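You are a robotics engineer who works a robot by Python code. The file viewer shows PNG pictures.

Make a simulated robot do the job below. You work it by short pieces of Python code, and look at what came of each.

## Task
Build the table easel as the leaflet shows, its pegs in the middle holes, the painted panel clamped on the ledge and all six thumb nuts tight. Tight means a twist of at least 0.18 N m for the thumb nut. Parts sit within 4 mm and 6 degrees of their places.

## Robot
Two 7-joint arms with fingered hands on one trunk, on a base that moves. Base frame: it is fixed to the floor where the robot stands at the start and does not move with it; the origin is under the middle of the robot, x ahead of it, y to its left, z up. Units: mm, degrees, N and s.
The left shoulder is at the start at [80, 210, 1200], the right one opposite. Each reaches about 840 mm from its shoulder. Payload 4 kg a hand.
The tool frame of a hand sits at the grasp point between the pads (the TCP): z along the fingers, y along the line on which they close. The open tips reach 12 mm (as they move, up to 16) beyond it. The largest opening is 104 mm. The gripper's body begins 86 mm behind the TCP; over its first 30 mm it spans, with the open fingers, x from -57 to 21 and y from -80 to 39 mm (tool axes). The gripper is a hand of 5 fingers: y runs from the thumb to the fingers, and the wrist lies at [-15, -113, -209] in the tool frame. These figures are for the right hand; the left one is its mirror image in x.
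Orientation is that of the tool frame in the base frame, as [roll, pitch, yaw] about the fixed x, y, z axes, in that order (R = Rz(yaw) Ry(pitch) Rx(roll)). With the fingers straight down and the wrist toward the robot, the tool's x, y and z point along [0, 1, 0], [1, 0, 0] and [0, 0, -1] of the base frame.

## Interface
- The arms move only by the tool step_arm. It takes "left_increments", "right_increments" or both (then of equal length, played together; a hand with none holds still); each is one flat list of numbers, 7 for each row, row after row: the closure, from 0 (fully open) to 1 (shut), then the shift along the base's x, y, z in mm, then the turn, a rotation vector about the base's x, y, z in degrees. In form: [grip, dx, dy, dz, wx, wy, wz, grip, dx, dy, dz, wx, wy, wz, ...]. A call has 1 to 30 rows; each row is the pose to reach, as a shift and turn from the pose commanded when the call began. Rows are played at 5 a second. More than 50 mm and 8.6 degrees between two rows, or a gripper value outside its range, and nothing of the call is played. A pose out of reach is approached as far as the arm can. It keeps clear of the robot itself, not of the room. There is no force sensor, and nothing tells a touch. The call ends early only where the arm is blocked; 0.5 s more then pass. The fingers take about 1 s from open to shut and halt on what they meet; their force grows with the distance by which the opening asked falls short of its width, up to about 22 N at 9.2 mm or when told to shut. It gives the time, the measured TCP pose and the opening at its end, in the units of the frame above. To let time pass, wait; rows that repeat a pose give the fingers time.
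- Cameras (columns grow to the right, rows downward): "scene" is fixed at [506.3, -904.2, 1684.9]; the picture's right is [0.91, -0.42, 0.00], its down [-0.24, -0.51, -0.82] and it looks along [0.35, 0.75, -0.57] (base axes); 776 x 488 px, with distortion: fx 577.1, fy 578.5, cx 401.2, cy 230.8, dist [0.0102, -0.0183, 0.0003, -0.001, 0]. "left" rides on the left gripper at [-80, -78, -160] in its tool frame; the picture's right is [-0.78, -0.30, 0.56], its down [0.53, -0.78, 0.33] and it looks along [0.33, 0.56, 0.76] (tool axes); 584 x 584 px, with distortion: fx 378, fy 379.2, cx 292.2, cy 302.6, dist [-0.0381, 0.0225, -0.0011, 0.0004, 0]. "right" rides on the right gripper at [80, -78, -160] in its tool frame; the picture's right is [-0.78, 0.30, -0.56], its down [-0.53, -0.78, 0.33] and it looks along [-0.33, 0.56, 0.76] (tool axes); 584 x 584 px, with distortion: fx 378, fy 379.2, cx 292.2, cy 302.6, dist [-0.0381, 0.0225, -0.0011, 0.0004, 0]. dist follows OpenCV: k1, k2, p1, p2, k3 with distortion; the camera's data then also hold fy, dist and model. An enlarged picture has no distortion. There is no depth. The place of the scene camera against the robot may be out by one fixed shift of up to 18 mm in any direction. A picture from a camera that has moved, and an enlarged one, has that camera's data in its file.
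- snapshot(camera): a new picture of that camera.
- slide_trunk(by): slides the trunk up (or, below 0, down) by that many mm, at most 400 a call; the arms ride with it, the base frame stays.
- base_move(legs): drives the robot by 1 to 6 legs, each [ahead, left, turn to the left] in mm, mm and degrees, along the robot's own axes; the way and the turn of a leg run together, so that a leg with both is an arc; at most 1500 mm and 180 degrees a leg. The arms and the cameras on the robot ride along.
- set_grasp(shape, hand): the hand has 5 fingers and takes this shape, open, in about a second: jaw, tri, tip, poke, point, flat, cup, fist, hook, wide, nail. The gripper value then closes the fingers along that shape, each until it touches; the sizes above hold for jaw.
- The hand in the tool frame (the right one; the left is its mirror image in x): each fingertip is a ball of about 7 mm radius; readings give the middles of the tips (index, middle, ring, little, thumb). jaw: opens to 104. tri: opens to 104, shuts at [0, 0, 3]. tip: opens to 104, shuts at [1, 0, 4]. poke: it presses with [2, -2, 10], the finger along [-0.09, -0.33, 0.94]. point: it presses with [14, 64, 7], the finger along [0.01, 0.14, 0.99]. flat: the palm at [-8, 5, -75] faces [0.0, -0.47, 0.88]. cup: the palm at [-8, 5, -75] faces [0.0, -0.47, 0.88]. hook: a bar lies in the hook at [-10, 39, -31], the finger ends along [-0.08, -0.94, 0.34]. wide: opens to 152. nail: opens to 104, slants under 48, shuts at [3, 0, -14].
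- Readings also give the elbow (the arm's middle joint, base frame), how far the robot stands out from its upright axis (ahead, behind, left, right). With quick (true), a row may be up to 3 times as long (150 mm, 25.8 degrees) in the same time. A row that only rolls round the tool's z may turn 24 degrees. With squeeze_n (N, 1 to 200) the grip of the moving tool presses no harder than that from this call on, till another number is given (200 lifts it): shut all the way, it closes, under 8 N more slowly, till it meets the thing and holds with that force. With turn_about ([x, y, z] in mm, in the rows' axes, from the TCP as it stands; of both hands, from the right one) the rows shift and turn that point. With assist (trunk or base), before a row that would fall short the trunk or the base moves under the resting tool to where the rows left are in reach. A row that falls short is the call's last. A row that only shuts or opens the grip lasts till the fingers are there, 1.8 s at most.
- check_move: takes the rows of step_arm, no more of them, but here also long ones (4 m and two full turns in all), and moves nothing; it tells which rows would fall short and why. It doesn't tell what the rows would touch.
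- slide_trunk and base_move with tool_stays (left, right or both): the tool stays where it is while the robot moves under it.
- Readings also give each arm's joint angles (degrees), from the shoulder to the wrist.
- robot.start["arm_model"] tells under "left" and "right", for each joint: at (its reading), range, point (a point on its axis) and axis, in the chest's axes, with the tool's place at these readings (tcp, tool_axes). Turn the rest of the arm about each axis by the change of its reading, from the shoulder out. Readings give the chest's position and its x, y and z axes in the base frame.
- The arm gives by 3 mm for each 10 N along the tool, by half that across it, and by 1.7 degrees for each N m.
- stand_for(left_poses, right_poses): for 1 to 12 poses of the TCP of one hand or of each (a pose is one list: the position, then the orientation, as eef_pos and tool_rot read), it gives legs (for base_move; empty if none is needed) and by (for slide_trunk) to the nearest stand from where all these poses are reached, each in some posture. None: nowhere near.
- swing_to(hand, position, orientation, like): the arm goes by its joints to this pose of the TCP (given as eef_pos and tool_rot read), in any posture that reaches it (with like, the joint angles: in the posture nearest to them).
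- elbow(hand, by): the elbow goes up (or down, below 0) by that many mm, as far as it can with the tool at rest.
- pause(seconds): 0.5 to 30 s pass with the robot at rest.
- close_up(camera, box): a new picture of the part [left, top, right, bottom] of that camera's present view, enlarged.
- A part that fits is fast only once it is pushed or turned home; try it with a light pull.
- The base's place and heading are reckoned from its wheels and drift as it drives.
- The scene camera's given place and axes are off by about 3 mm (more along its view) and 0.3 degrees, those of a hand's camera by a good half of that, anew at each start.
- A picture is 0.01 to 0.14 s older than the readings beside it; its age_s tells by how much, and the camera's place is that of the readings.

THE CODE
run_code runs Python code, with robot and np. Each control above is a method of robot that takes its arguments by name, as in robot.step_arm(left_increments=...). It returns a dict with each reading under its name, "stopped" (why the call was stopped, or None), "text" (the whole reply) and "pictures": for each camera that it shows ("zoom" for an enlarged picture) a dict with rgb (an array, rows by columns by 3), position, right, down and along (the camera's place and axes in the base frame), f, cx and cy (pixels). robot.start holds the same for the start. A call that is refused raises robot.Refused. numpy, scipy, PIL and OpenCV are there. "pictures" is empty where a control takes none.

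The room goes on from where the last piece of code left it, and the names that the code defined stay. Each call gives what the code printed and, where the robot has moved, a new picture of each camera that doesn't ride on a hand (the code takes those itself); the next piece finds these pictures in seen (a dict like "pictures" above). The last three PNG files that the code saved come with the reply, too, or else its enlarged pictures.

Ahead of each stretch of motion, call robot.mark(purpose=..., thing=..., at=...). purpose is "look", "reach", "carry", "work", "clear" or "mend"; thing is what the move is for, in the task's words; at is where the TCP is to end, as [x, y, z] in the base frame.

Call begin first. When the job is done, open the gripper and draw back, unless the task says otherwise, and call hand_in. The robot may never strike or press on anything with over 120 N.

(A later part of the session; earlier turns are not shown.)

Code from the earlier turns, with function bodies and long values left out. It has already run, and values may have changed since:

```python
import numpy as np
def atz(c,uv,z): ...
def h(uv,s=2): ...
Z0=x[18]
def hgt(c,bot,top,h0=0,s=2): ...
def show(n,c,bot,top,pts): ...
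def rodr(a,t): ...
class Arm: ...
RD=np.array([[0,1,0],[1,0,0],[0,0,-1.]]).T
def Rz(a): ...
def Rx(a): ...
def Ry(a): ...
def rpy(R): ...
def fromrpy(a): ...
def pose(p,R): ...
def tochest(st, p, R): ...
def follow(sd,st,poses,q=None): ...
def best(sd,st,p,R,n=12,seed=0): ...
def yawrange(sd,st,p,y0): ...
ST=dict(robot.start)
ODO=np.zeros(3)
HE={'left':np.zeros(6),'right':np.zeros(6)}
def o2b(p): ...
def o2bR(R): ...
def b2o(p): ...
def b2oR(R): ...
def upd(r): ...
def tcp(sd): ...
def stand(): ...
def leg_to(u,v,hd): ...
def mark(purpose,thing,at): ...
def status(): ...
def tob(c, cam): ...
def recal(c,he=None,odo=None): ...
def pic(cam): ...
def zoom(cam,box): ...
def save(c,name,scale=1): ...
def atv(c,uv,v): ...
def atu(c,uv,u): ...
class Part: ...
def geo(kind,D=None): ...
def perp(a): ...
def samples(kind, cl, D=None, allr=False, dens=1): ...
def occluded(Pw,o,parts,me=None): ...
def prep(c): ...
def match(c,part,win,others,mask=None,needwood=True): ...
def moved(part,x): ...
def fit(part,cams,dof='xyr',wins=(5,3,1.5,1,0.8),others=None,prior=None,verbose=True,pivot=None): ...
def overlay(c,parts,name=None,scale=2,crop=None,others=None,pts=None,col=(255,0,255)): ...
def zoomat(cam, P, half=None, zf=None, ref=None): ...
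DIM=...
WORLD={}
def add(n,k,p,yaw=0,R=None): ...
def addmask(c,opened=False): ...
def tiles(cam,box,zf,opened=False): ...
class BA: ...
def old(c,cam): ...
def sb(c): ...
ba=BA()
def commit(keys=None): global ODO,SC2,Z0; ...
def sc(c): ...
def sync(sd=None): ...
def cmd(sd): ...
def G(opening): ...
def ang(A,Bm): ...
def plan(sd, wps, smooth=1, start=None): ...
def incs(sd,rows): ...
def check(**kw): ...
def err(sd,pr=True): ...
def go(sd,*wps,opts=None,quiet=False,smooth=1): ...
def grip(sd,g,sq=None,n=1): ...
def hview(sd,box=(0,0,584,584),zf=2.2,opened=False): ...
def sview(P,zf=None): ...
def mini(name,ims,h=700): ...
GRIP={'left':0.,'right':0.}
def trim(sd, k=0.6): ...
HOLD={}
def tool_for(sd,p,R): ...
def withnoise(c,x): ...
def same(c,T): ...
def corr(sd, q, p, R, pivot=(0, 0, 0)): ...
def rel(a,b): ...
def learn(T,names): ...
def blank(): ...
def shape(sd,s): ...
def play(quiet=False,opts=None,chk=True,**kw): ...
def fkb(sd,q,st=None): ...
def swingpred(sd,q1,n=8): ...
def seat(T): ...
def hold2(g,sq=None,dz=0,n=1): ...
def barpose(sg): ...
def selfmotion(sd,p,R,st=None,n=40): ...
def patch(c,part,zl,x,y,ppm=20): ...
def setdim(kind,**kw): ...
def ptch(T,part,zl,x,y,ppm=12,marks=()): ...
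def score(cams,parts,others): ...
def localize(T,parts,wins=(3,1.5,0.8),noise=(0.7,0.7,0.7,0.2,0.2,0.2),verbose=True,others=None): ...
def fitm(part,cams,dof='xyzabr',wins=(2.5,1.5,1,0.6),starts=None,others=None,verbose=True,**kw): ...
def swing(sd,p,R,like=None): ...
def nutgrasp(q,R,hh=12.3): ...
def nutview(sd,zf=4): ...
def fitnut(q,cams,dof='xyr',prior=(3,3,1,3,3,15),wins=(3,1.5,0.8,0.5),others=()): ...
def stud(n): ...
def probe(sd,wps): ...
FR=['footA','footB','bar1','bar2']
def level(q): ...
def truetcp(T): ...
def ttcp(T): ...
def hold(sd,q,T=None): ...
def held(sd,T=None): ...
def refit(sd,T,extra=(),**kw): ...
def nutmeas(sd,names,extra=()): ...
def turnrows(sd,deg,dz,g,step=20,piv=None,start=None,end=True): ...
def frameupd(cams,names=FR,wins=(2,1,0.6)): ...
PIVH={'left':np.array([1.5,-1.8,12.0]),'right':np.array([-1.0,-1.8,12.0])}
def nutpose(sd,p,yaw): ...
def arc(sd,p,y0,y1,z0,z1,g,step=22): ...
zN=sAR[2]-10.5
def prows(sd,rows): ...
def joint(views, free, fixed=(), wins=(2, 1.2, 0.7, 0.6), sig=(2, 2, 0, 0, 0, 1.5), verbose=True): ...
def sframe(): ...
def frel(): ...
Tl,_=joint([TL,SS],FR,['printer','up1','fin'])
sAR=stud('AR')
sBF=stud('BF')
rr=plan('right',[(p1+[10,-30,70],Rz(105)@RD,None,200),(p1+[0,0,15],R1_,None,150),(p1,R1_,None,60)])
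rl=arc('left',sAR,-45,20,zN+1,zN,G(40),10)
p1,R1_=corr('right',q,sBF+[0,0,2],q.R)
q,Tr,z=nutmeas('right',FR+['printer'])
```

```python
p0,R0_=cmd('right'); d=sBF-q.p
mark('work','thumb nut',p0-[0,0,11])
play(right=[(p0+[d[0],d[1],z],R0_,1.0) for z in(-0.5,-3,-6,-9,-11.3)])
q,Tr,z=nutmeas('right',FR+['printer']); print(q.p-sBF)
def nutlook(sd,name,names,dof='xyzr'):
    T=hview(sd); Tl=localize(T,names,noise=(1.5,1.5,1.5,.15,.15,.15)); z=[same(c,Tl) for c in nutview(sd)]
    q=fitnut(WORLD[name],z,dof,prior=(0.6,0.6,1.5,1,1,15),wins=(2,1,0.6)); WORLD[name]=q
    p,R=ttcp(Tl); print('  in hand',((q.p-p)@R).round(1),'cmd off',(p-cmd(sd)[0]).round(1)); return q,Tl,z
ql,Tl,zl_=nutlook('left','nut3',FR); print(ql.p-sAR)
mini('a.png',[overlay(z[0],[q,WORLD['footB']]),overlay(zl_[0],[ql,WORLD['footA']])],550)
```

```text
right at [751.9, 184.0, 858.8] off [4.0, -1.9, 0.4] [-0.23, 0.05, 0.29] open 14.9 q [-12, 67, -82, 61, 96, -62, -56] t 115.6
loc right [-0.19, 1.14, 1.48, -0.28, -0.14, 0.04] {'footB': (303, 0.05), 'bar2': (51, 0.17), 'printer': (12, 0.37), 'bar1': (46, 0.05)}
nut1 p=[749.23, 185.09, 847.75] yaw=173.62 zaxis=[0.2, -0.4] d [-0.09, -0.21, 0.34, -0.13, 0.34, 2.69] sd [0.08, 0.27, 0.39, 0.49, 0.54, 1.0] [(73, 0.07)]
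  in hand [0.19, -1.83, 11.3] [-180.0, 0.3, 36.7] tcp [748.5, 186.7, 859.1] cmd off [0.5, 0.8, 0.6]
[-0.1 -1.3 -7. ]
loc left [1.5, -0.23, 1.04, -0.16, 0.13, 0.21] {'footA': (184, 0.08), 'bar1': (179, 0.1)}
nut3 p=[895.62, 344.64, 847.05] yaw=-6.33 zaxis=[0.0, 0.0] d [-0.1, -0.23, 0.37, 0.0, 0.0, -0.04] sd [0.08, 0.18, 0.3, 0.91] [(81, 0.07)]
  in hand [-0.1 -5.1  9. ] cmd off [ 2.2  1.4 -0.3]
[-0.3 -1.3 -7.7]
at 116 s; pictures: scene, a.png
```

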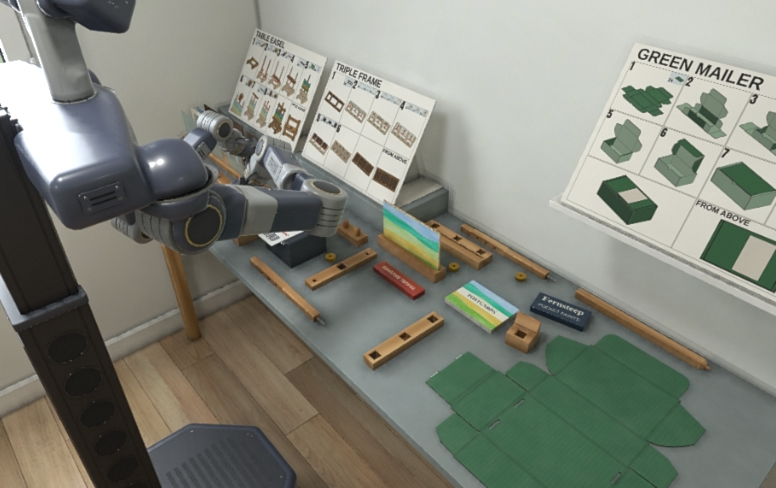

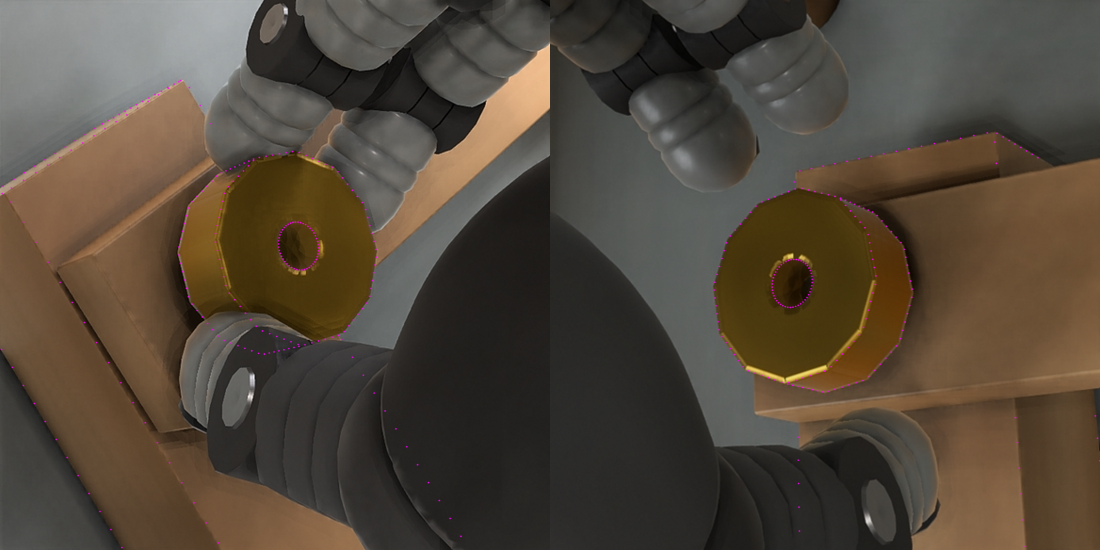

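```python
import io,contextlib
def quiet(f,*a,**k):
    with contextlib.redirect_stdout(io.StringIO()): return f(*a,**k)
d0=dict(DIM['nut']); print(d0)
b=BA(); b.par('sc',np.zeros(6),0); b.par('z',[0],0)
for sd in HE: b.par('he'+sd,HE[sd],0)
b.par('odo1',ODO,0)
for n,vis in(('nut2',(5,8,10)),('nut4',(4,)),('nut5',(4,)),('nut3',(9,11,13))):
    q0=ba.part(n); cams=[ba.cam(prep(c),vi) for vi in vis for c in ba.views[vi][0]]
    q0=fitnut(q0,cams); b.addpart(n,q0,(2,2,0,0,0,5))
    for vi in vis: b.addview(ba.views[vi][0],[n],(0,)*6); b.X['v%d'%(len(b.views)-1)]=ba.X['v%d'%vi].copy()
for w in(0.7,0.5,0.4): b.step(w,2)
print(DIM['nut'],b.sd['dnut']); blank()
```

```text
{'r': np.float64(12.639605318830005), 'H': np.float64(13.528987559585472), 'H0': np.float64(3.885087328735393), 'rh': np.float64(3.1725871148777802)}
nut2 p=[867.27, -37.41, 799.95] yaw=12.77 zaxis=[0.0, 0.0] d [0.0, 0.0, 0.0, 0.0, 0.0, 0.03] sd [0.02, 0.02, 0.46] [(82, 0.11), (8, 0.14), (82, 0.11), (38, 0.09), (83, 0.12), (83, 0.13), (83, 0.13), (83, 0.11)]
nut4 p=[1071.17, -269.6, 799.95] yaw=-11.15 zaxis=[0.0, 0.0] d [-0.0, 0.01, 0.0, 0.0, 0.0, -0.21] sd [0.03, 0.03, 0.81] [(47, 0.09), (47, 0.07), (48, 0.07), (45, 0.08)]
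nut5 p=[1164.28, -401.84, 799.95] yaw=8.03 zaxis=[0.0, 0.0] d [0.0, 0.0, 0.0, 0.0, 0.0, -0.03] sd [0.03, 0.03, 1.0] [(83, 0.1), (82, 0.1)]
nut3 p=[1018.54, 77.57, 799.95] yaw=23.44 zaxis=[0.0, 0.0] d [0.0, 0.0, 0.0, 0.0, 0.0, 0.12] sd [0.02, 0.02, 0.51] [(84, 0.13), (70, 0.14), (68, 0.1), (62, 0.09), (84, 0.1)]
0.7 {0: (90, 0.06), 1: (119, 0.07), 2: (332, 0.07), 3: (187, 0.05), 4: (166, 0.04), 5: (154, 0.11), 6: (130, 0.06), 7: (84, 0.09)}
0.5 {0: (90, 0.05), 1: (120, 0.08), 2: (331, 0.05), 3: (188, 0.05), 4: (163, 0.04), 5: (154, 0.11), 6: (125, 0.06), 7: (85, 0.09)}
0.4 {0: (90, 0.05), 1: (120, 0.08), 2: (331, 0.05), 3: (187, 0.04), 4: (163, 0.03), 5: (154, 0.11), 6: (125, 0.06), 7: (85, 0.09)}
{'r': np.float64(12.74035210844312), 'H': np.float64(13.57975864450905), 'H0': np.float64(4.072654640677634), 'rh': np.float64(3.234725092044533)} [0.  0.1 0.1 0. ]
at 116 s; pictures: z.png
```

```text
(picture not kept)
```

```python
seat(Tl); seat(Tr)
PITCH=1.5
Bf=WORLD['footB']; tAR=Bf.w([74.2,160.6,0]); tAR[2]=sAR[2]; print(tAR-sAR)
ZN={'left':sAR[2]-10.5,'right':sBF[2]-9.2}
pl,Rl=nutpose('left',[sAR[0],sAR[1],ZN['left']],20)
play(left=[(pl,Rl,G(40))],quiet=True); play(left=[(pl,Rl,1.0)],opts=dict(squeeze_n=12))
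rl=arc('left',tAR,20,-100,ZN['left']-0.3,ZN['left']-0.8,1.0,20); rr=arc('right',sBF,120,0,ZN['right']-0.8,ZN['right']-1.3,1.0,20)
check(left=rl,right=rr)
rl2=arc('left',tAR,20,-110,ZN['left']-0.3,ZN['left']-0.8,1.0,20); rr2=arc('right',sBF,120,-30,ZN['right']-0.8,ZN['right']-1.3,1.0,22)
check(left=rl2,right=rr2); blank()
```

```text
seat left [ 2.2  1.4 -0.2] [ 0.1  0.  -0.3]
seat right [0.5 0.8 0.6] [-0.   0.1  0.2]
[2.4 0.6 0. ]
left at [897.4, 341.6, 856.7] off [-0.8, -3.6, 0.4] [-0.29, 0.21, 0.28] open 19.3 q [51, 23, -34, 98, 9, -80, 7] t 118.4
every row is in reach
left fingertips at the last pose, as now bent (base frame): [[746.0, 564.0, 852.0], [764.0, 565.0, 852.0], [777.0, 590.0, 912.0], [788.0, 592.0, 918.0], [751.0, 599.0, 853.0]]
right fingertips at the last pose, as now bent (base frame): [[672.0, 401.0, 851.0], [678.0, 384.0, 851.0], [665.0, 364.0, 921.0], [667.0, 352.0, 926.0], [644.0, 384.0, 852.0]]
every row is in reach
left fingertips at the last pose, as now bent (base frame): [[743.0, 566.0, 852.0], [761.0, 564.0, 852.0], [778.0, 586.0, 912.0], [789.0, 586.0, 918.0], [754.0, 599.0, 853.0]]
right fingertips at the last pose, as now bent (base frame): [[677.0, 394.0, 851.0], [674.0, 376.0, 851.0], [653.0, 365.0, 921.0], [648.0, 353.0, 926.0], [645.0, 392.0, 852.0]]
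at 118 s; pictures: scene, z.png
```

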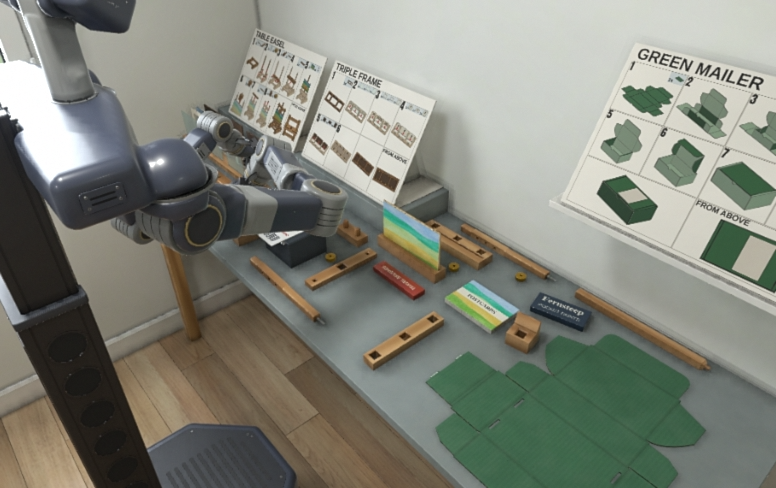

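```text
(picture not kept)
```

```python
play(left=rl2,right=rr2)
def both(names=FR,extra=['printer','up1','fin'],show=True):
    TL=hview('left'); TR=hview('right'); SS=sframe()
    Tl,Tr,_=joint([TL,TR,SS],names,extra,verbose=False); frel(); out=[]
    for sd,T in(('left',Tl),('right',Tr)):
        n,sn=ON[sd]; sp=stud(sn); z=[same(c,T) for c in nutview(sd)]; q0=Part(n,'nut',[sp[0],sp[1],ZN[sd]])
        q=quiet(fitnut,q0,z,'xyzr',prior=(0.25,0.25,1.5,1,1,15),wins=(2,1,0.6)); WORLD[n]=q; p,R=ttcp(T)
        print(sd,'nut gap to bar %.2f'%(q.p[2]-(Z0+DIM['foot']['H']+DIM['bar']['H'])),'dxy',(q.p-sp)[:2].round(1),'yaw %.1f'%(q.yaw()%30),'in hand',((q.p-p)@R).round(1),'cmd off',(p-cmd(sd)[0]).round(1),'open',ST[sd+'_opening'])
        out.append(overlay(z[0],[q,WORLD['foot'+sn[0]]],scale=1))
    if show: mini('a.png',out+[SS[0]],450)
    return Tl,Tr
ON={'left':('nut3','AR'),'right':('nut1','BF')}
ZN['left']-=0.55; ZN['right']-=0.6
Tl,Tr=both()
```

```text
Traceback (most recent call last):
  File "code80", line 2, in <module>
    play(left=rl2,right=rr2)
    ~~~~^^^^^^^^^^^^^^^^^^^^
  File "code30", line 11, in play
    r=upd(robot.step_arm(**{sd+'_increments':incs(sd,rows[a:b]) for sd,rows in kw.items()},**(opts or {})))
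          ~~~~~~~~~~~~~~^^^^^^^^^^^^^^^^^^^^^^^^^^^^^^^^^^^^^^^^^^^^^^^^^^^^^^^^^^^^^^^^^^^^^^^^^^^^^^^^^^
Refused: row 1 steps farther than a row can; nothing moved
at 118 s; pictures: scene
```

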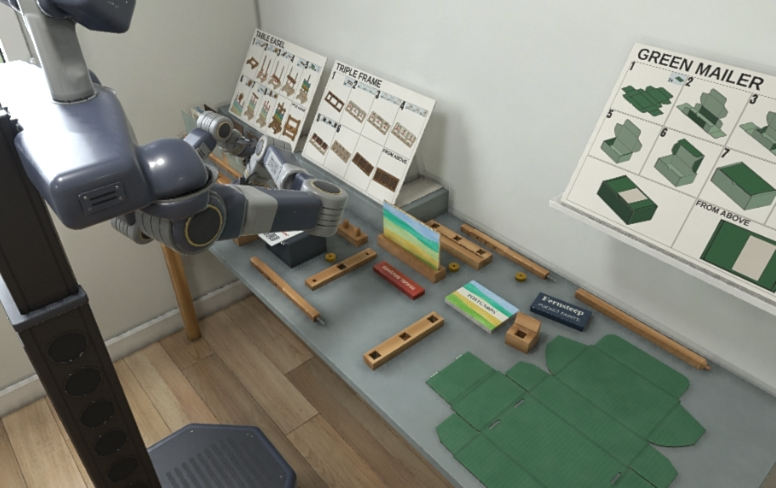

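```python
def stroke(sd,p,y0,y1,z0,z1,g,step=22): return [(*nutpose(sd,[p[0],p[1],z0],y0),g)]+arc(sd,p,y0,y1,z0,z1,g,step)
rl2=stroke('left',tAR,20,-110,ZN['left']-0.3,ZN['left']-0.8,1.0,20); rr2=stroke('right',sBF,120,-30,ZN['right']-0.8,ZN['right']-1.3,1.0,22)
play(left=rl2,right=rr2)
def both(names=FR,extra=['printer','up1','fin'],show=True):
    TL=hview('left'); TR=hview('right'); SS=sframe()
    Tl,Tr,_=joint([TL,TR,SS],names,extra,verbose=False); frel(); out=[]
    for sd,T in(('left',Tl),('right',Tr)):
        n,sn=ON[sd]; sp=stud(sn); z=[same(c,T) for c in nutview(sd)]; q0=Part(n,'nut',[sp[0],sp[1],ZN[sd]])
        q=quiet(fitnut,q0,z,'xyzr',prior=(0.25,0.25,1.5,1,1,15),wins=(2,1,0.6)); WORLD[n]=q; p,R=ttcp(T)
        print(sd,'nut gap to bar %.2f'%(q.p[2]-(Z0+DIM['foot']['H']+DIM['bar']['H'])),'dxy',(q.p-sp)[:2].round(1),'yaw %.1f'%(q.yaw()%30),'in hand',((q.p-p)@R).round(1),'cmd off',(p-cmd(sd)[0]).round(1),'open',ST[sd+'_opening'])
        out.append(overlay(z[0],[q,WORLD['foot'+sn[0]]],scale=1))
    if show: mini('a.png',out+[SS[0]],450)
    return Tl,Tr
ON={'left':('nut3','AR'),'right':('nut1','BF')}
ZN['left']-=0.55; ZN['right']-=0.6
Tl,Tr=both()
```

```text
left at [893.6, 342.2, 856.2] off [-2.7, -3.1, 0.7] [0.0, -0.0, 0.18] open 17.9 q [42, 62, -44, 37, 69, -112, -121] t 120.8
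right at [753.8, 184.5, 857.6] off [2.4, -1.8, 1.3] [0.22, -0.01, -0.12] open 15.4 q [-43, 63, -69, 55, 24, -109, 118] t 120.8
frame ([6.39, -160.13, 0.0], [0.0, 0.0, 0.88]) bars 0.88 1.27 A -1.33
left nut gap to bar 4.48 dxy [1.  0.4] yaw 14.9 in hand [ 2.  -2.9  9.9] cmd off [-1.5 -2.2  0.1] open 17.9
right nut gap to bar 4.35 dxy [0.8 0.2] yaw 25.2 in hand [ 0.2 -1.8 11.2] cmd off [ 1.7 -0.5  0.5] open 15.4
at 121 s; pictures: scene, a.png
```

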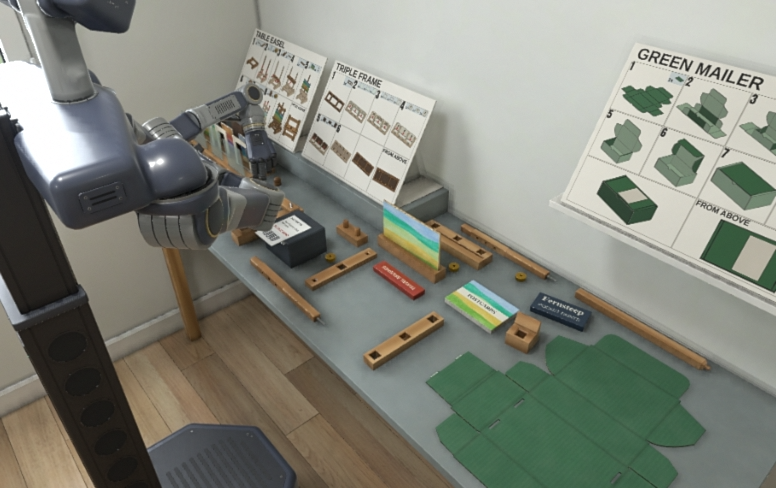

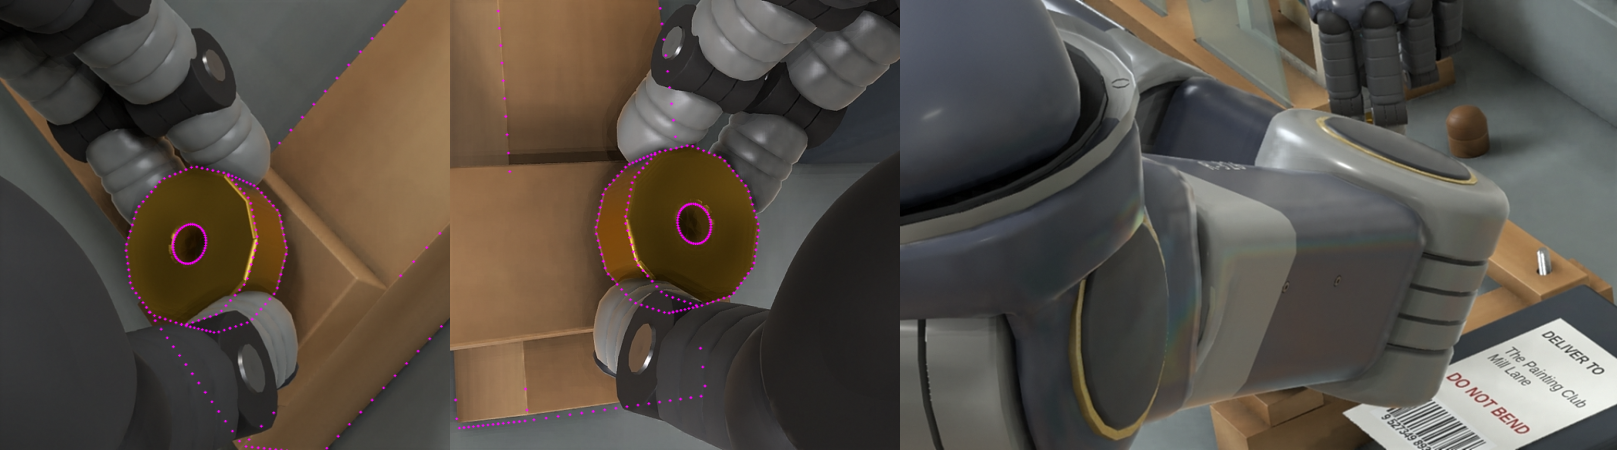

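```python
TOFF={'left':np.array([0,1.3,0.]),'right':np.array([0.4,0.8,0.])}
_tt=truetcp
def truetcp(T,_f=_tt):
    p,R=_f(T); return p-R@TOFF[T[0]['cam']],R
PIVH={'left':np.array([2.0,-1.6,12.0]),'right':np.array([0.3,-1.2,12.0])}
seat(Tl); seat(Tr)
def square():
    a,b=stud('AR'),stud('BF'); C=(a+b)/2; yw=0.0; d=Rz(yw)@[74.2,80.3,0]
    return C+d,C-d
ta,tb=square(); print(ta-stud('AR'),tb-stud('BF'))
pl,Rl=cmd('left'); pr,Rr=cmd('right'); da=(ta-stud('AR'))*[1,1,0]; db=(tb-stud('BF'))*[1,1,0]
play(left=[(pl+da*k,Rl,1.0) for k in(0.5,1.1)],right=[(pr+db*k,Rr,1.0) for k in(0.5,1.1)])
for n,d in(('footA',da),('footB',db)): WORLD[n].p+=d*[1,0,0]; WORLD[n].R=Rz(0)
for n,sg in(('bar1',1),('bar2',-1)):
    p,R,d=barpose(sg); WORLD[n]=Part(n,'bar',p,R=R)
Tl,Tr=both()
```

```text
seat left [-1.1 -1.   0.1] [-0.1  0.2  0.1]
seat right [ 0.8 -0.5  0.5] [ 0.1  0.2 -0.1]
[1.4 1.3 0. ] [-1.4 -1.3  0. ]
left at [896.4, 344.3, 856.3] off [-0.3, -1.4, 0.7] [0.06, 0.06, 0.25] open 17.9 q [42, 63, -44, 36, 69, -112, -121] t 121.5
right at [753.7, 184.2, 857.7] off [3.0, -0.3, 0.9] [0.17, -0.23, 0.11] open 15.4 q [-43, 63, -69, 55, 24, -109, 118] t 121.5
frame ([5.0, -160.81, 0.0], [0.0, 0.0, 0.83]) bars 0.59 0.72 A -1.21
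left nut gap to bar 4.31 dxy [0.1 0.2] yaw 14.0 in hand [ 2.2 -1.2 10.3] cmd off [-1.3 -0.4  0.3] open 17.9
right nut gap to bar 5.05 dxy [0.3 0.4] yaw 24.2 in hand [ 0.7 -0.7 11.6] cmd off [0.8 1.7 1.2] open 15.4
at 122 s; pictures: scene, a.png
```

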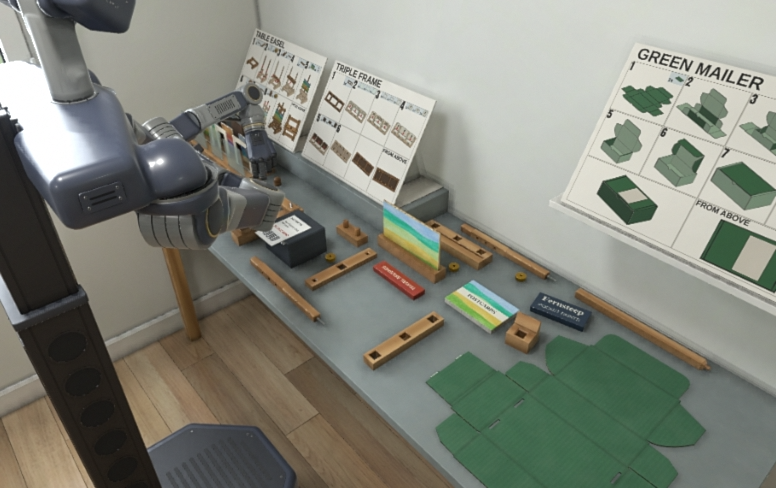

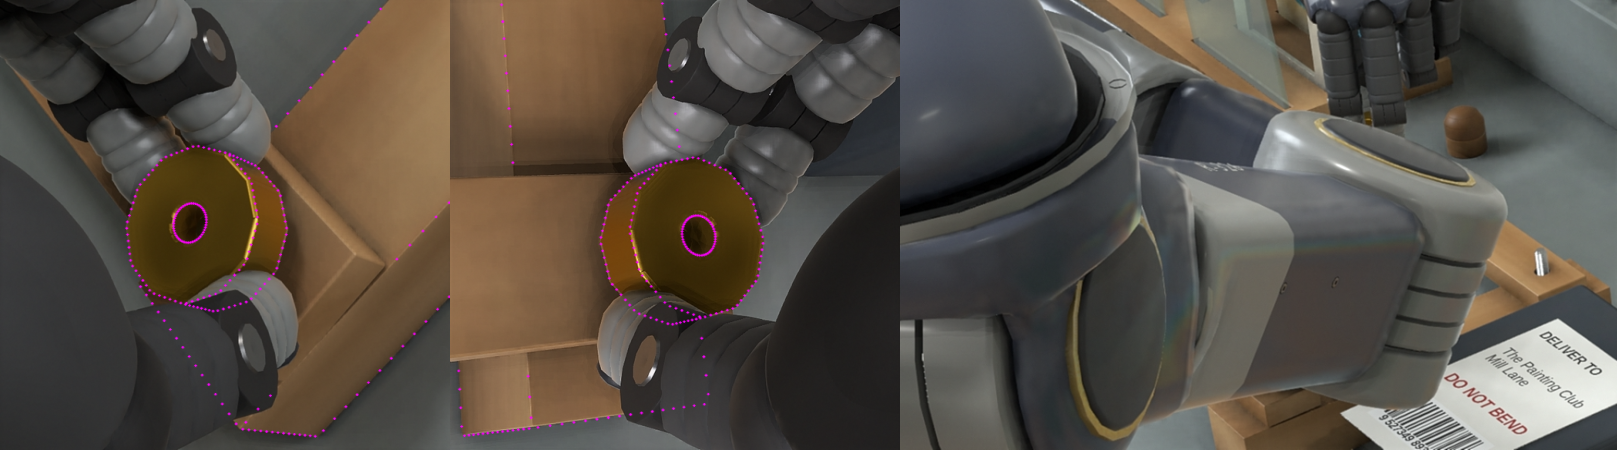

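```python
def opengrip(g):
    play(quiet=True,**{sd:[(*cmd(sd),g)] for sd in('left','right')})
opengrip(G(38))
YW={'left':(20,-110),'right':(120,-30)}
def back(sides=('left','right')):
    kw={}
    for sd in sides:
        sp=stud(ON[sd][1]); kw[sd]=stroke(sd,sp,YW[sd][1],YW[sd][0],ZN[sd]+0.5,ZN[sd],G(38))
    play(**kw)
back()
Tl,Tr=both(show=False)
s=sview([stud('AR')],6); q=fitnut(Part('nut3','nut',stud('AR')-[0,0,11]),[s],'zr'); print(q.p[2]-(Z0+DIM['foot']['H']+DIM['bar']['H']))
mini('a.png',[overlay(s,[q,WORLD['footA'],WORLD['bar1']],crop=(450,200,1150,750)),pic('left'),pic('right')],550)
```

```text
left at [899.9, 343.0, 857.3] off [-0.0, -1.2, 1.6] [0.15, 0.16, 0.18] open 37.9 q [52, 24, -36, 97, 10, -79, 8] t 125.6
right at [750.4, 186.3, 854.6] off [-0.2, -1.6, -2.4] [0.07, 0.27, 0.18] open 36.5 q [-13, 68, -84, 60, 98, -61, -56] t 125.6
frame ([5.81, -160.78, 0.0], [0.0, 0.0, 0.82]) bars 0.55 1.2 A -1.07
left nut gap to bar 4.81 dxy [-0.3 -0.5] yaw 16.2 in hand [ 2.3 -2.8 11.1] cmd off [-0.5 -0.2  1.4] open 37.9
right nut gap to bar 5.00 dxy [ 0.1 -0.5] yaw 24.5 in hand [-0.2 -1.9  9.6] cmd off [-0.9 -0.3 -1.2] open 36.5
nut3 p=[896.32, 345.72, 843.57] yaw=-2.59 zaxis=[0.0, 0.0] d [0.0, 0.0, -0.03, 0.0, 0.0, -2.53] sd [0.12, 5.43] [(13, 0.29)]
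2.3285976831604103
at 126 s; pictures: scene, a.png
```

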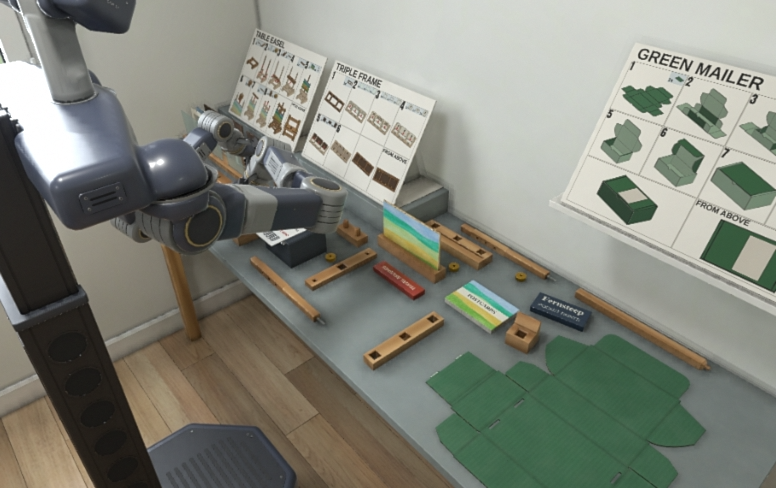

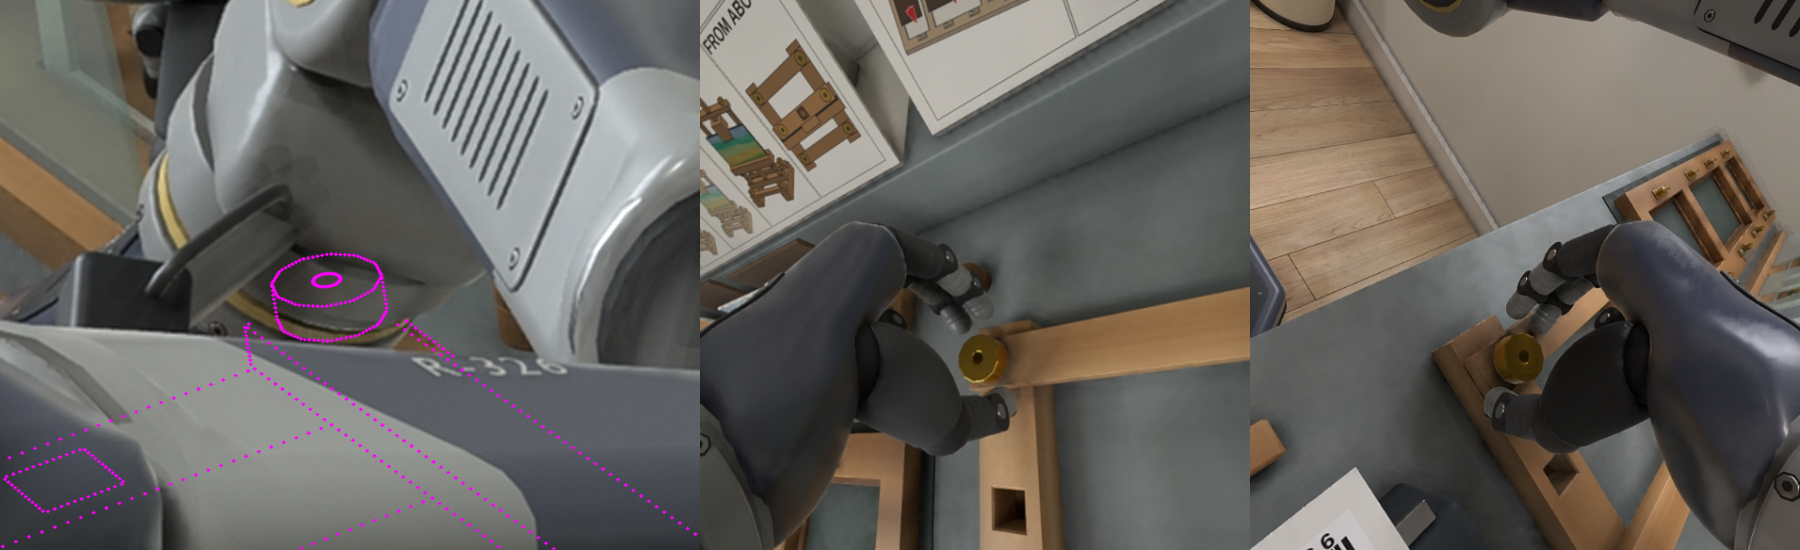

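```python
ZBAR=Z0+DIM['foot']['H']+DIM['bar']['H']
ZN={'left':ZBAR+4.3,'right':ZBAR+4.6}; PITCH=1.0
seat(Tl); seat(Tr)
a,b=stud('AR'),stud('BF'); C=(a+b)/2; d=Rz(-0.1)@[74.2,80.3,0]*1.003; TP={'left':C+d,'right':C-d}; print(TP['left']-a,TP['right']-b)
def cycle(sides=('left','right'),ret=True,sq=12):
    K={sd:[] for sd in sides}
    def addrows(f):
        new={sd:f(sd) for sd in sides}; n=max(map(len,new.values()))
        for sd in sides: K[sd]+=new[sd]+[new[sd][-1]]*(n-len(new[sd]))
    nst=int(np.ceil(max(YW[sd][0]-YW[sd][1] for sd in sides)/23))
    dz={sd:PITCH*(YW[sd][0]-YW[sd][1])/360 for sd in sides}
    P=lambda sd,z,y:nutpose(sd,[TP[sd][0],TP[sd][1],z],y)
    if any(np.linalg.norm(P(sd,ZN[sd],YW[sd][0])[0]-cmd(sd)[0])>0.2 for sd in sides): addrows(lambda sd:[(*P(sd,ZN[sd],YW[sd][0]),GRIP[sd])])
    addrows(lambda sd:[(*P(sd,ZN[sd],YW[sd][0]),1.0)])
    addrows(lambda sd:arc(sd,TP[sd],YW[sd][0],YW[sd][1],ZN[sd],ZN[sd]-dz[sd],1.0,(YW[sd][0]-YW[sd][1])/nst+0.01))
    for sd in sides: ZN[sd]-=dz[sd]
    if ret:
        addrows(lambda sd:[(*P(sd,ZN[sd],YW[sd][1]),1.0)])
        addrows(lambda sd:[(*P(sd,ZN[sd],YW[sd][1]),G(37))])
        addrows(lambda sd:arc(sd,TP[sd],YW[sd][1],YW[sd][0],ZN[sd],ZN[sd],G(37),(YW[sd][0]-YW[sd][1])/nst+0.01))
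    return play(opts=dict(squeeze_n=sq),**K)
YW={'left':(30,-105),'right':(130,-30)}
p=nutpose('left',[*TP['left'][:2],ZN['left']],30); p2=nutpose('right',[*TP['right'][:2],ZN['right']],130)
play(left=plan('left',[(p[0],p[1],None)],0),right=plan('right',[(p2[0],p2[1],None)],0),quiet=True)
cycle(); Tl,Tr=both(show=False)
cycle(); cycle(); Tl,Tr=both()
```

```text
seat left [-0.5 -0.2  1.4] [0.2 0.3 0.2]
seat right [-0.9 -0.3 -1.2] [0.1 0.3 0.3]
[1.8 0.8 0. ] [-1.8 -0.8  0. ]
left at [903.0, 344.7, 856.7] off [2.5, -0.9, -0.5] [-0.15, -0.55, -0.12] open 36.0 q [50, 23, -37, 97, 2, -80, 20] t 132.8
right at [749.7, 186.0, 855.7] off [1.3, -0.9, -1.7] [-0.08, -0.06, -0.52] open 38.2 q [-16, 70, -84, 55, 104, -66, -68] t 132.8
frame ([-6.74, -163.23, 0.0], [0.0, 0.0, -1.35]) bars -1.63 0.72 A 1.74
left nut gap to bar 3.10 dxy [0.3 0. ] yaw 5.1 in hand [ 5.4  0.3 10.4] cmd off [ 1.4  0.9 -2.4] open 36.0
right nut gap to bar 3.22 dxy [-1.5 -1.5] yaw 20.3 in hand [ 1.7 -0.9 13.4] cmd off [-0.1 -1.4  0.5] open 38.2
left at [902.0, 345.0, 855.8] off [1.5, -0.7, -1.0] [-0.52, -0.3, 0.18] open 36.0 q [49, 23, -36, 97, 2, -80, 20] t 139.4
right at [749.7, 185.6, 856.2] off [1.2, -1.3, -0.8] [-0.13, 0.15, 0.08] open 37.9 q [-16, 70, -85, 54, 106, -66, -69] t 139.4
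left at [901.8, 345.1, 856.0] off [1.3, -0.5, -0.4] [-0.27, 0.07, 0.08] open 34.8 q [50, 24, -38, 97, 3, -81, 20] t 145.9
right at [750.9, 186.1, 856.1] off [2.4, -0.8, -0.4] [0.22, 0.05, -0.02] open 37.2 q [-16, 71, -85, 54, 106, -66, -69] t 145.9
frame ([-7.19, -165.45, 0.0], [0.0, 0.0, -0.48]) bars -1.91 0.17 A 1.59
left nut gap to bar 2.43 dxy [-0.9 -0. ] yaw 20.2 in hand [ 8.3  2.6 11.9] cmd off [ 0.1 -0.3 -0.8] open 34.8
right nut gap to bar 5.75 dxy [-1.   0.1] yaw 0.5 in hand [ 3.2 -0.1 10.3] cmd off [1.6 0.  0.8] open 37.2
at 146 s; pictures: scene, a.png
```

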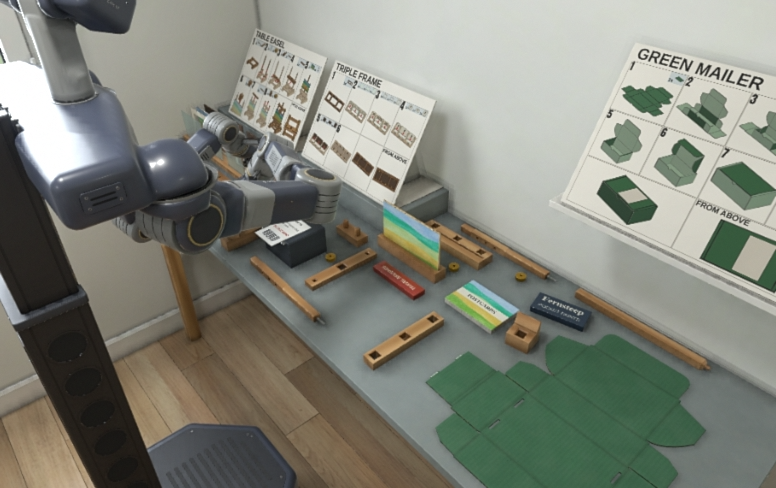

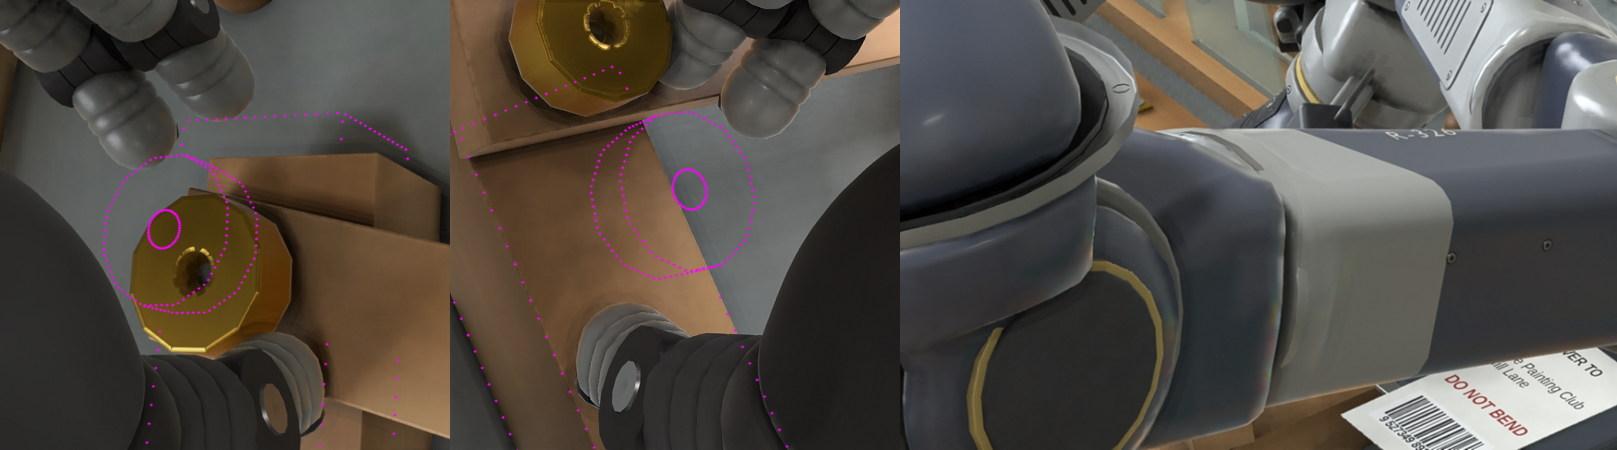

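```python
mini('a.png',[pic('left'),pic('right')],850); print(ST['left_fingertips'],ST['right_fingertips'])
save(sview([stud('BF')+[0,-30,0],stud('AF'),stud('BR')],3),'b.png',1.3)
```

```text
[[-9.8, 27.1, 4.2], [9.0, 26.0, 4.2], [24.4, -7.0, -54.3], [36.2, -8.3, -61.8], [-0.1, -26.8, 4.4]] [[9.0, 25.9, 3.3], [-8.9, 25.2, 4.0], [-25.0, -7.3, -55.1], [-35.8, -8.0, -61.4], [-0.1, -26.9, 3.5]]
at 146 s; pictures: a.png, b.png
```

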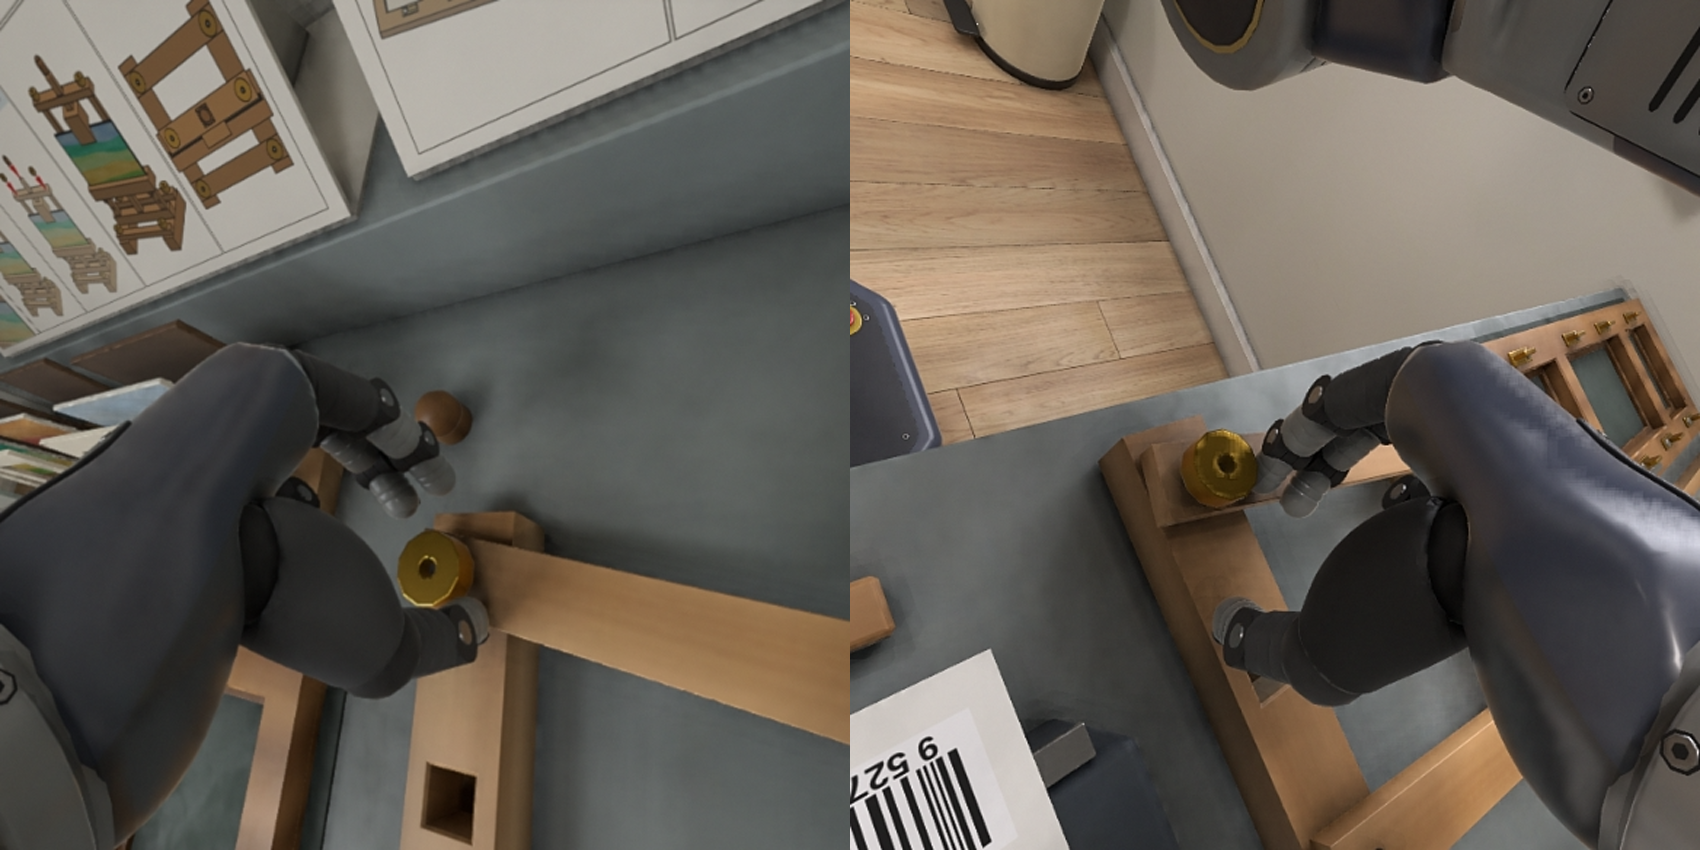

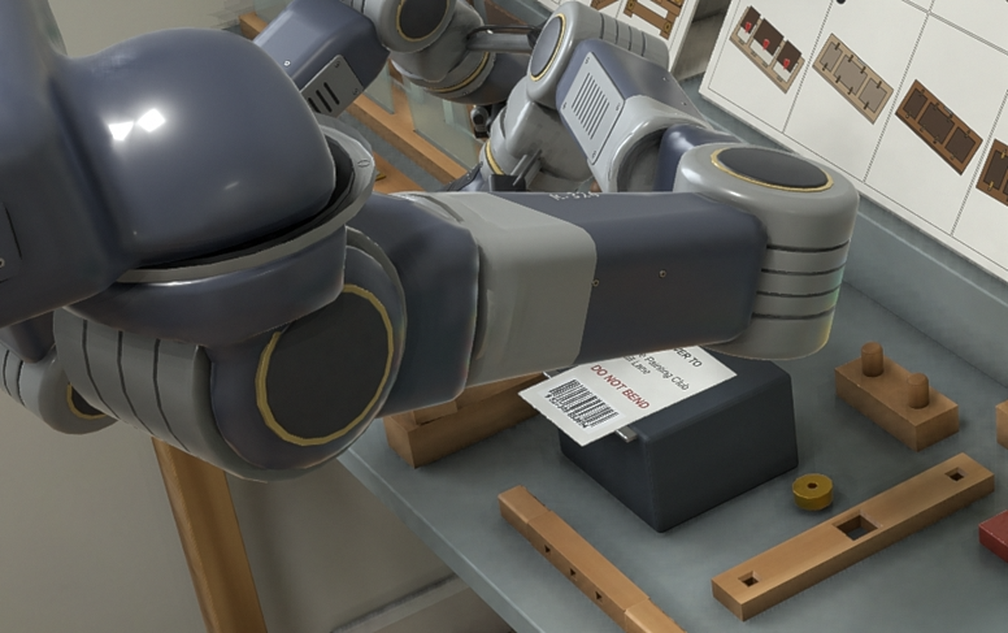

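```python
cl=pic('left'); cr=pic('right'); k=850/584
a=atz(cl,h((428,568),k),ZBAR+16.5)[0]; ma=atz(cl,h((451,803),k),Z0+29.8)[0]; b=atz(cr,h((376,464),k),ZBAR+17.5)[0]
e=atz(cr,h([(283,450),(470,838)],k),Z0+29.8); print(a,ma,b,e)
ya=np.degrees(np.arctan2(*(a-ma)[1::-1])); print(ya)
WORLD['footA']=Part('footA','foot',[*(a-Rz(ya)@[74.2,0,0])[:2],Z0],ya); WORLD['footB']=Part('footB','foot',[*(b+Rz(ya)@[74.2,0,0])[:2],Z0],ya)
def setbars():
    for n,sg in(('bar1',1),('bar2',-1)):
        p,R,d=barpose(sg); WORLD[n]=Part(n,'bar',p,R=R); print(n,round(d,1),end=' ')
setbars()
TL=hview('left'); TR=hview('right'); SS=sframe()
Tl,Tr,_=joint([TL,TR,SS],FR,['printer','up1','fin'],wins=(4,3,2,1.2,0.7),sig=(4,4,0,0,0,3)); frel()
mini('a.png',[overlay(same(cl,Tl),[WORLD[n] for n in FR+['fin']]),overlay(same(cr,Tr),[WORLD[n] for n in FR+['printer','up1']])],850)
```

```text
[891.7 344.8 857.7] [816.5 341.9 829.8] [716.7 182.8 858.7] [[696.8 166.8 829.8]
 [851.8 176.1 829.8]]
2.197211289306731
bar1 158.5 bar2 158.5 0.7 {0: (299, 0.04), 1: (523, 0.07), 2: (255, 0.21)}
   footA p=[817.92, 343.89, 799.95] yaw=1.70 zaxis=[0.0, 0.0] [0.17, 0.3, 0.0, 0.0, 0.0, 0.15]
   footB p=[792.13, 185.7, 799.95] yaw=0.95 zaxis=[0.0, 0.0] [0.09, 0.13, 0.0, 0.0, 0.0, 0.09]
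   bar1 p=[880.01, 267.6, 829.79] yaw=-9.35 zaxis=[0.0, 0.0] [0.17, 0.21, 0.0, 0.0, 0.0, 0.06]
   bar2 p=[730.2, 264.31, 829.79] yaw=-9.32 zaxis=[0.0, 0.0] [0.14, 0.13, 0.0, 0.0, 0.0, 0.07]
frame ([-30.46, -157.36, 0.0], [0.0, 0.0, -0.74]) bars -9.35 -9.32 A 1.7
at 146 s; pictures: a.png
```

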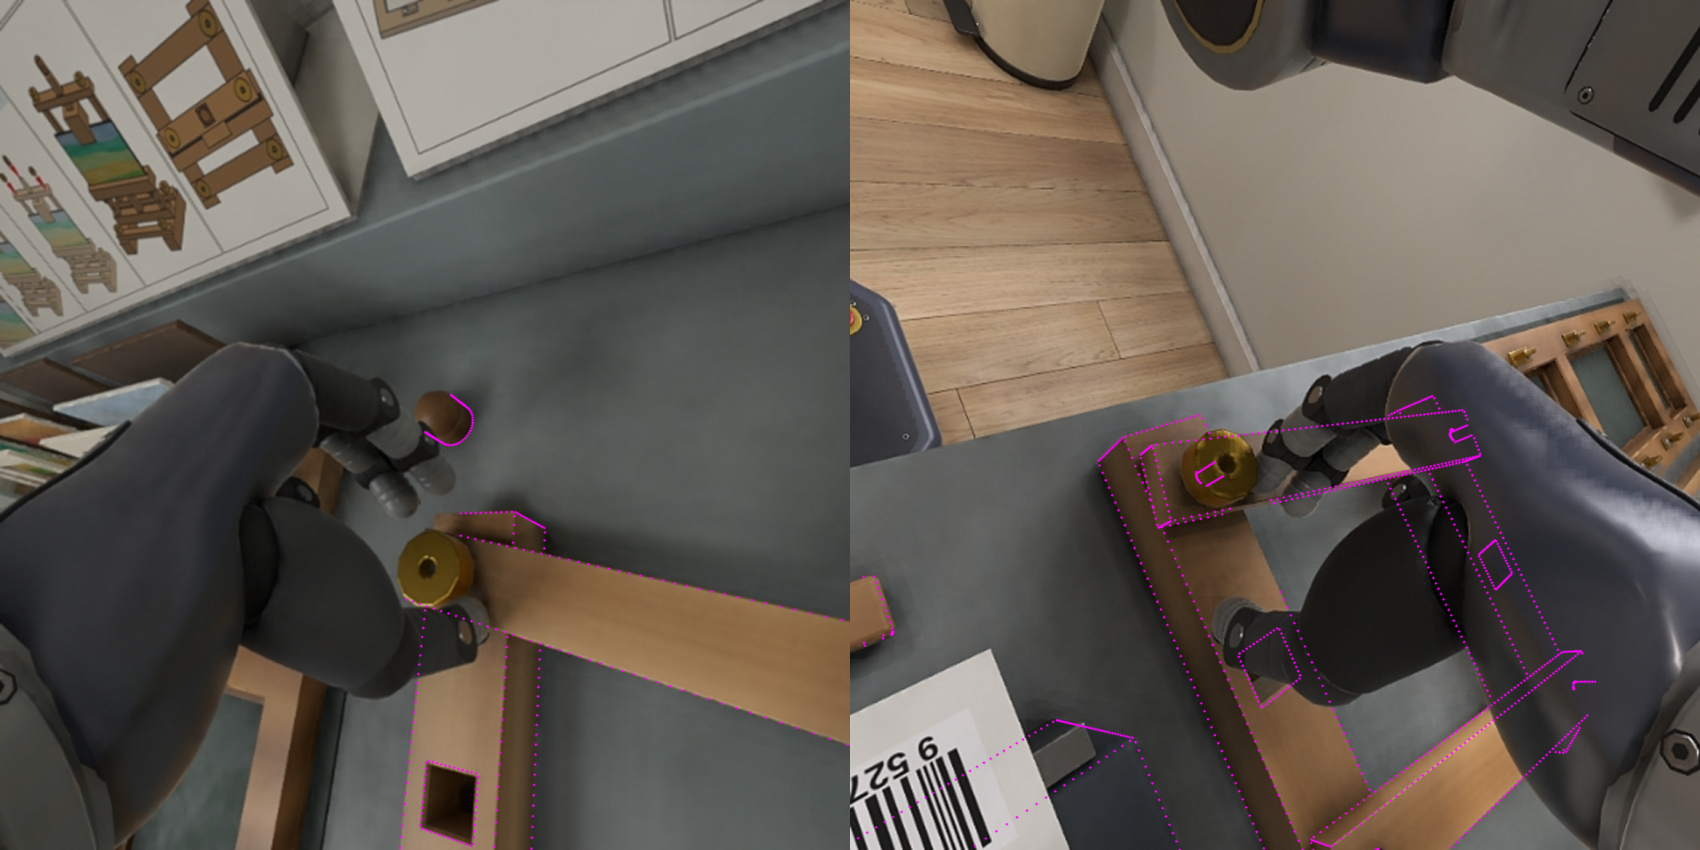

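```python
seat(Tl); seat(Tr)
mark('mend','easel base frame',stud('BF')+[0,0,3])
ZN={'left':ZBAR+3.3,'right':ZBAR+4.2}
pr,Rr=cmd('right'); a,b=stud('AR'),stud('BF')
p1,R1_=nutpose('right',[b[0],b[1],ZN['right']],125); p2,R2_=nutpose('left',[a[0],a[1],ZN['left']],30)
rr=plan('right',[(pr+[2,0,18],None,None,60),(p1+[0,0,18],R1_,G(48),80),(p1,R1_,None,50)],0); rl=plan('left',[(p2,R2_,G(48),20)],0)
play(left=rl,right=rr+[rr[-1]])
Tl,Tr=both()
```

```text
seat left [ 0.5  0.3 -2.1] [-0.2 -0.1  0.1]
seat right [2.  0.5 0.4] [ 0.3 -0.   0.1]
left at [894.3, 344.3, 857.1] off [-0.2, -0.8, 0.6] [-0.22, -0.01, -0.22] open 44.5 q [51, 23, -38, 99, 3, -82, 20] t 147.5
right at [718.4, 183.4, 856.4] off [0.9, -2.2, -1.0] [-0.72, -0.01, -0.42] open 46.6 q [-13, 70, -89, 66, 101, -59, -55] t 147.5
frame ([-30.16, -158.04, 0.0], [0.0, 0.0, -0.74]) bars -9.44 -9.43 A 1.54
left nut gap to bar 3.16 dxy [ 0.  -0.3] yaw 19.5 in hand [ 2.  -1.7 12.5] cmd off [0.1 0.  0.3] open 44.5
right nut gap to bar 2.35 dxy [ 0.5 -1.1] yaw 10.0 in hand [-0.8 -1.6 13.4] cmd off [-0.8 -1.1 -0.5] open 46.6
at 148 s; pictures: scene, a.png
```

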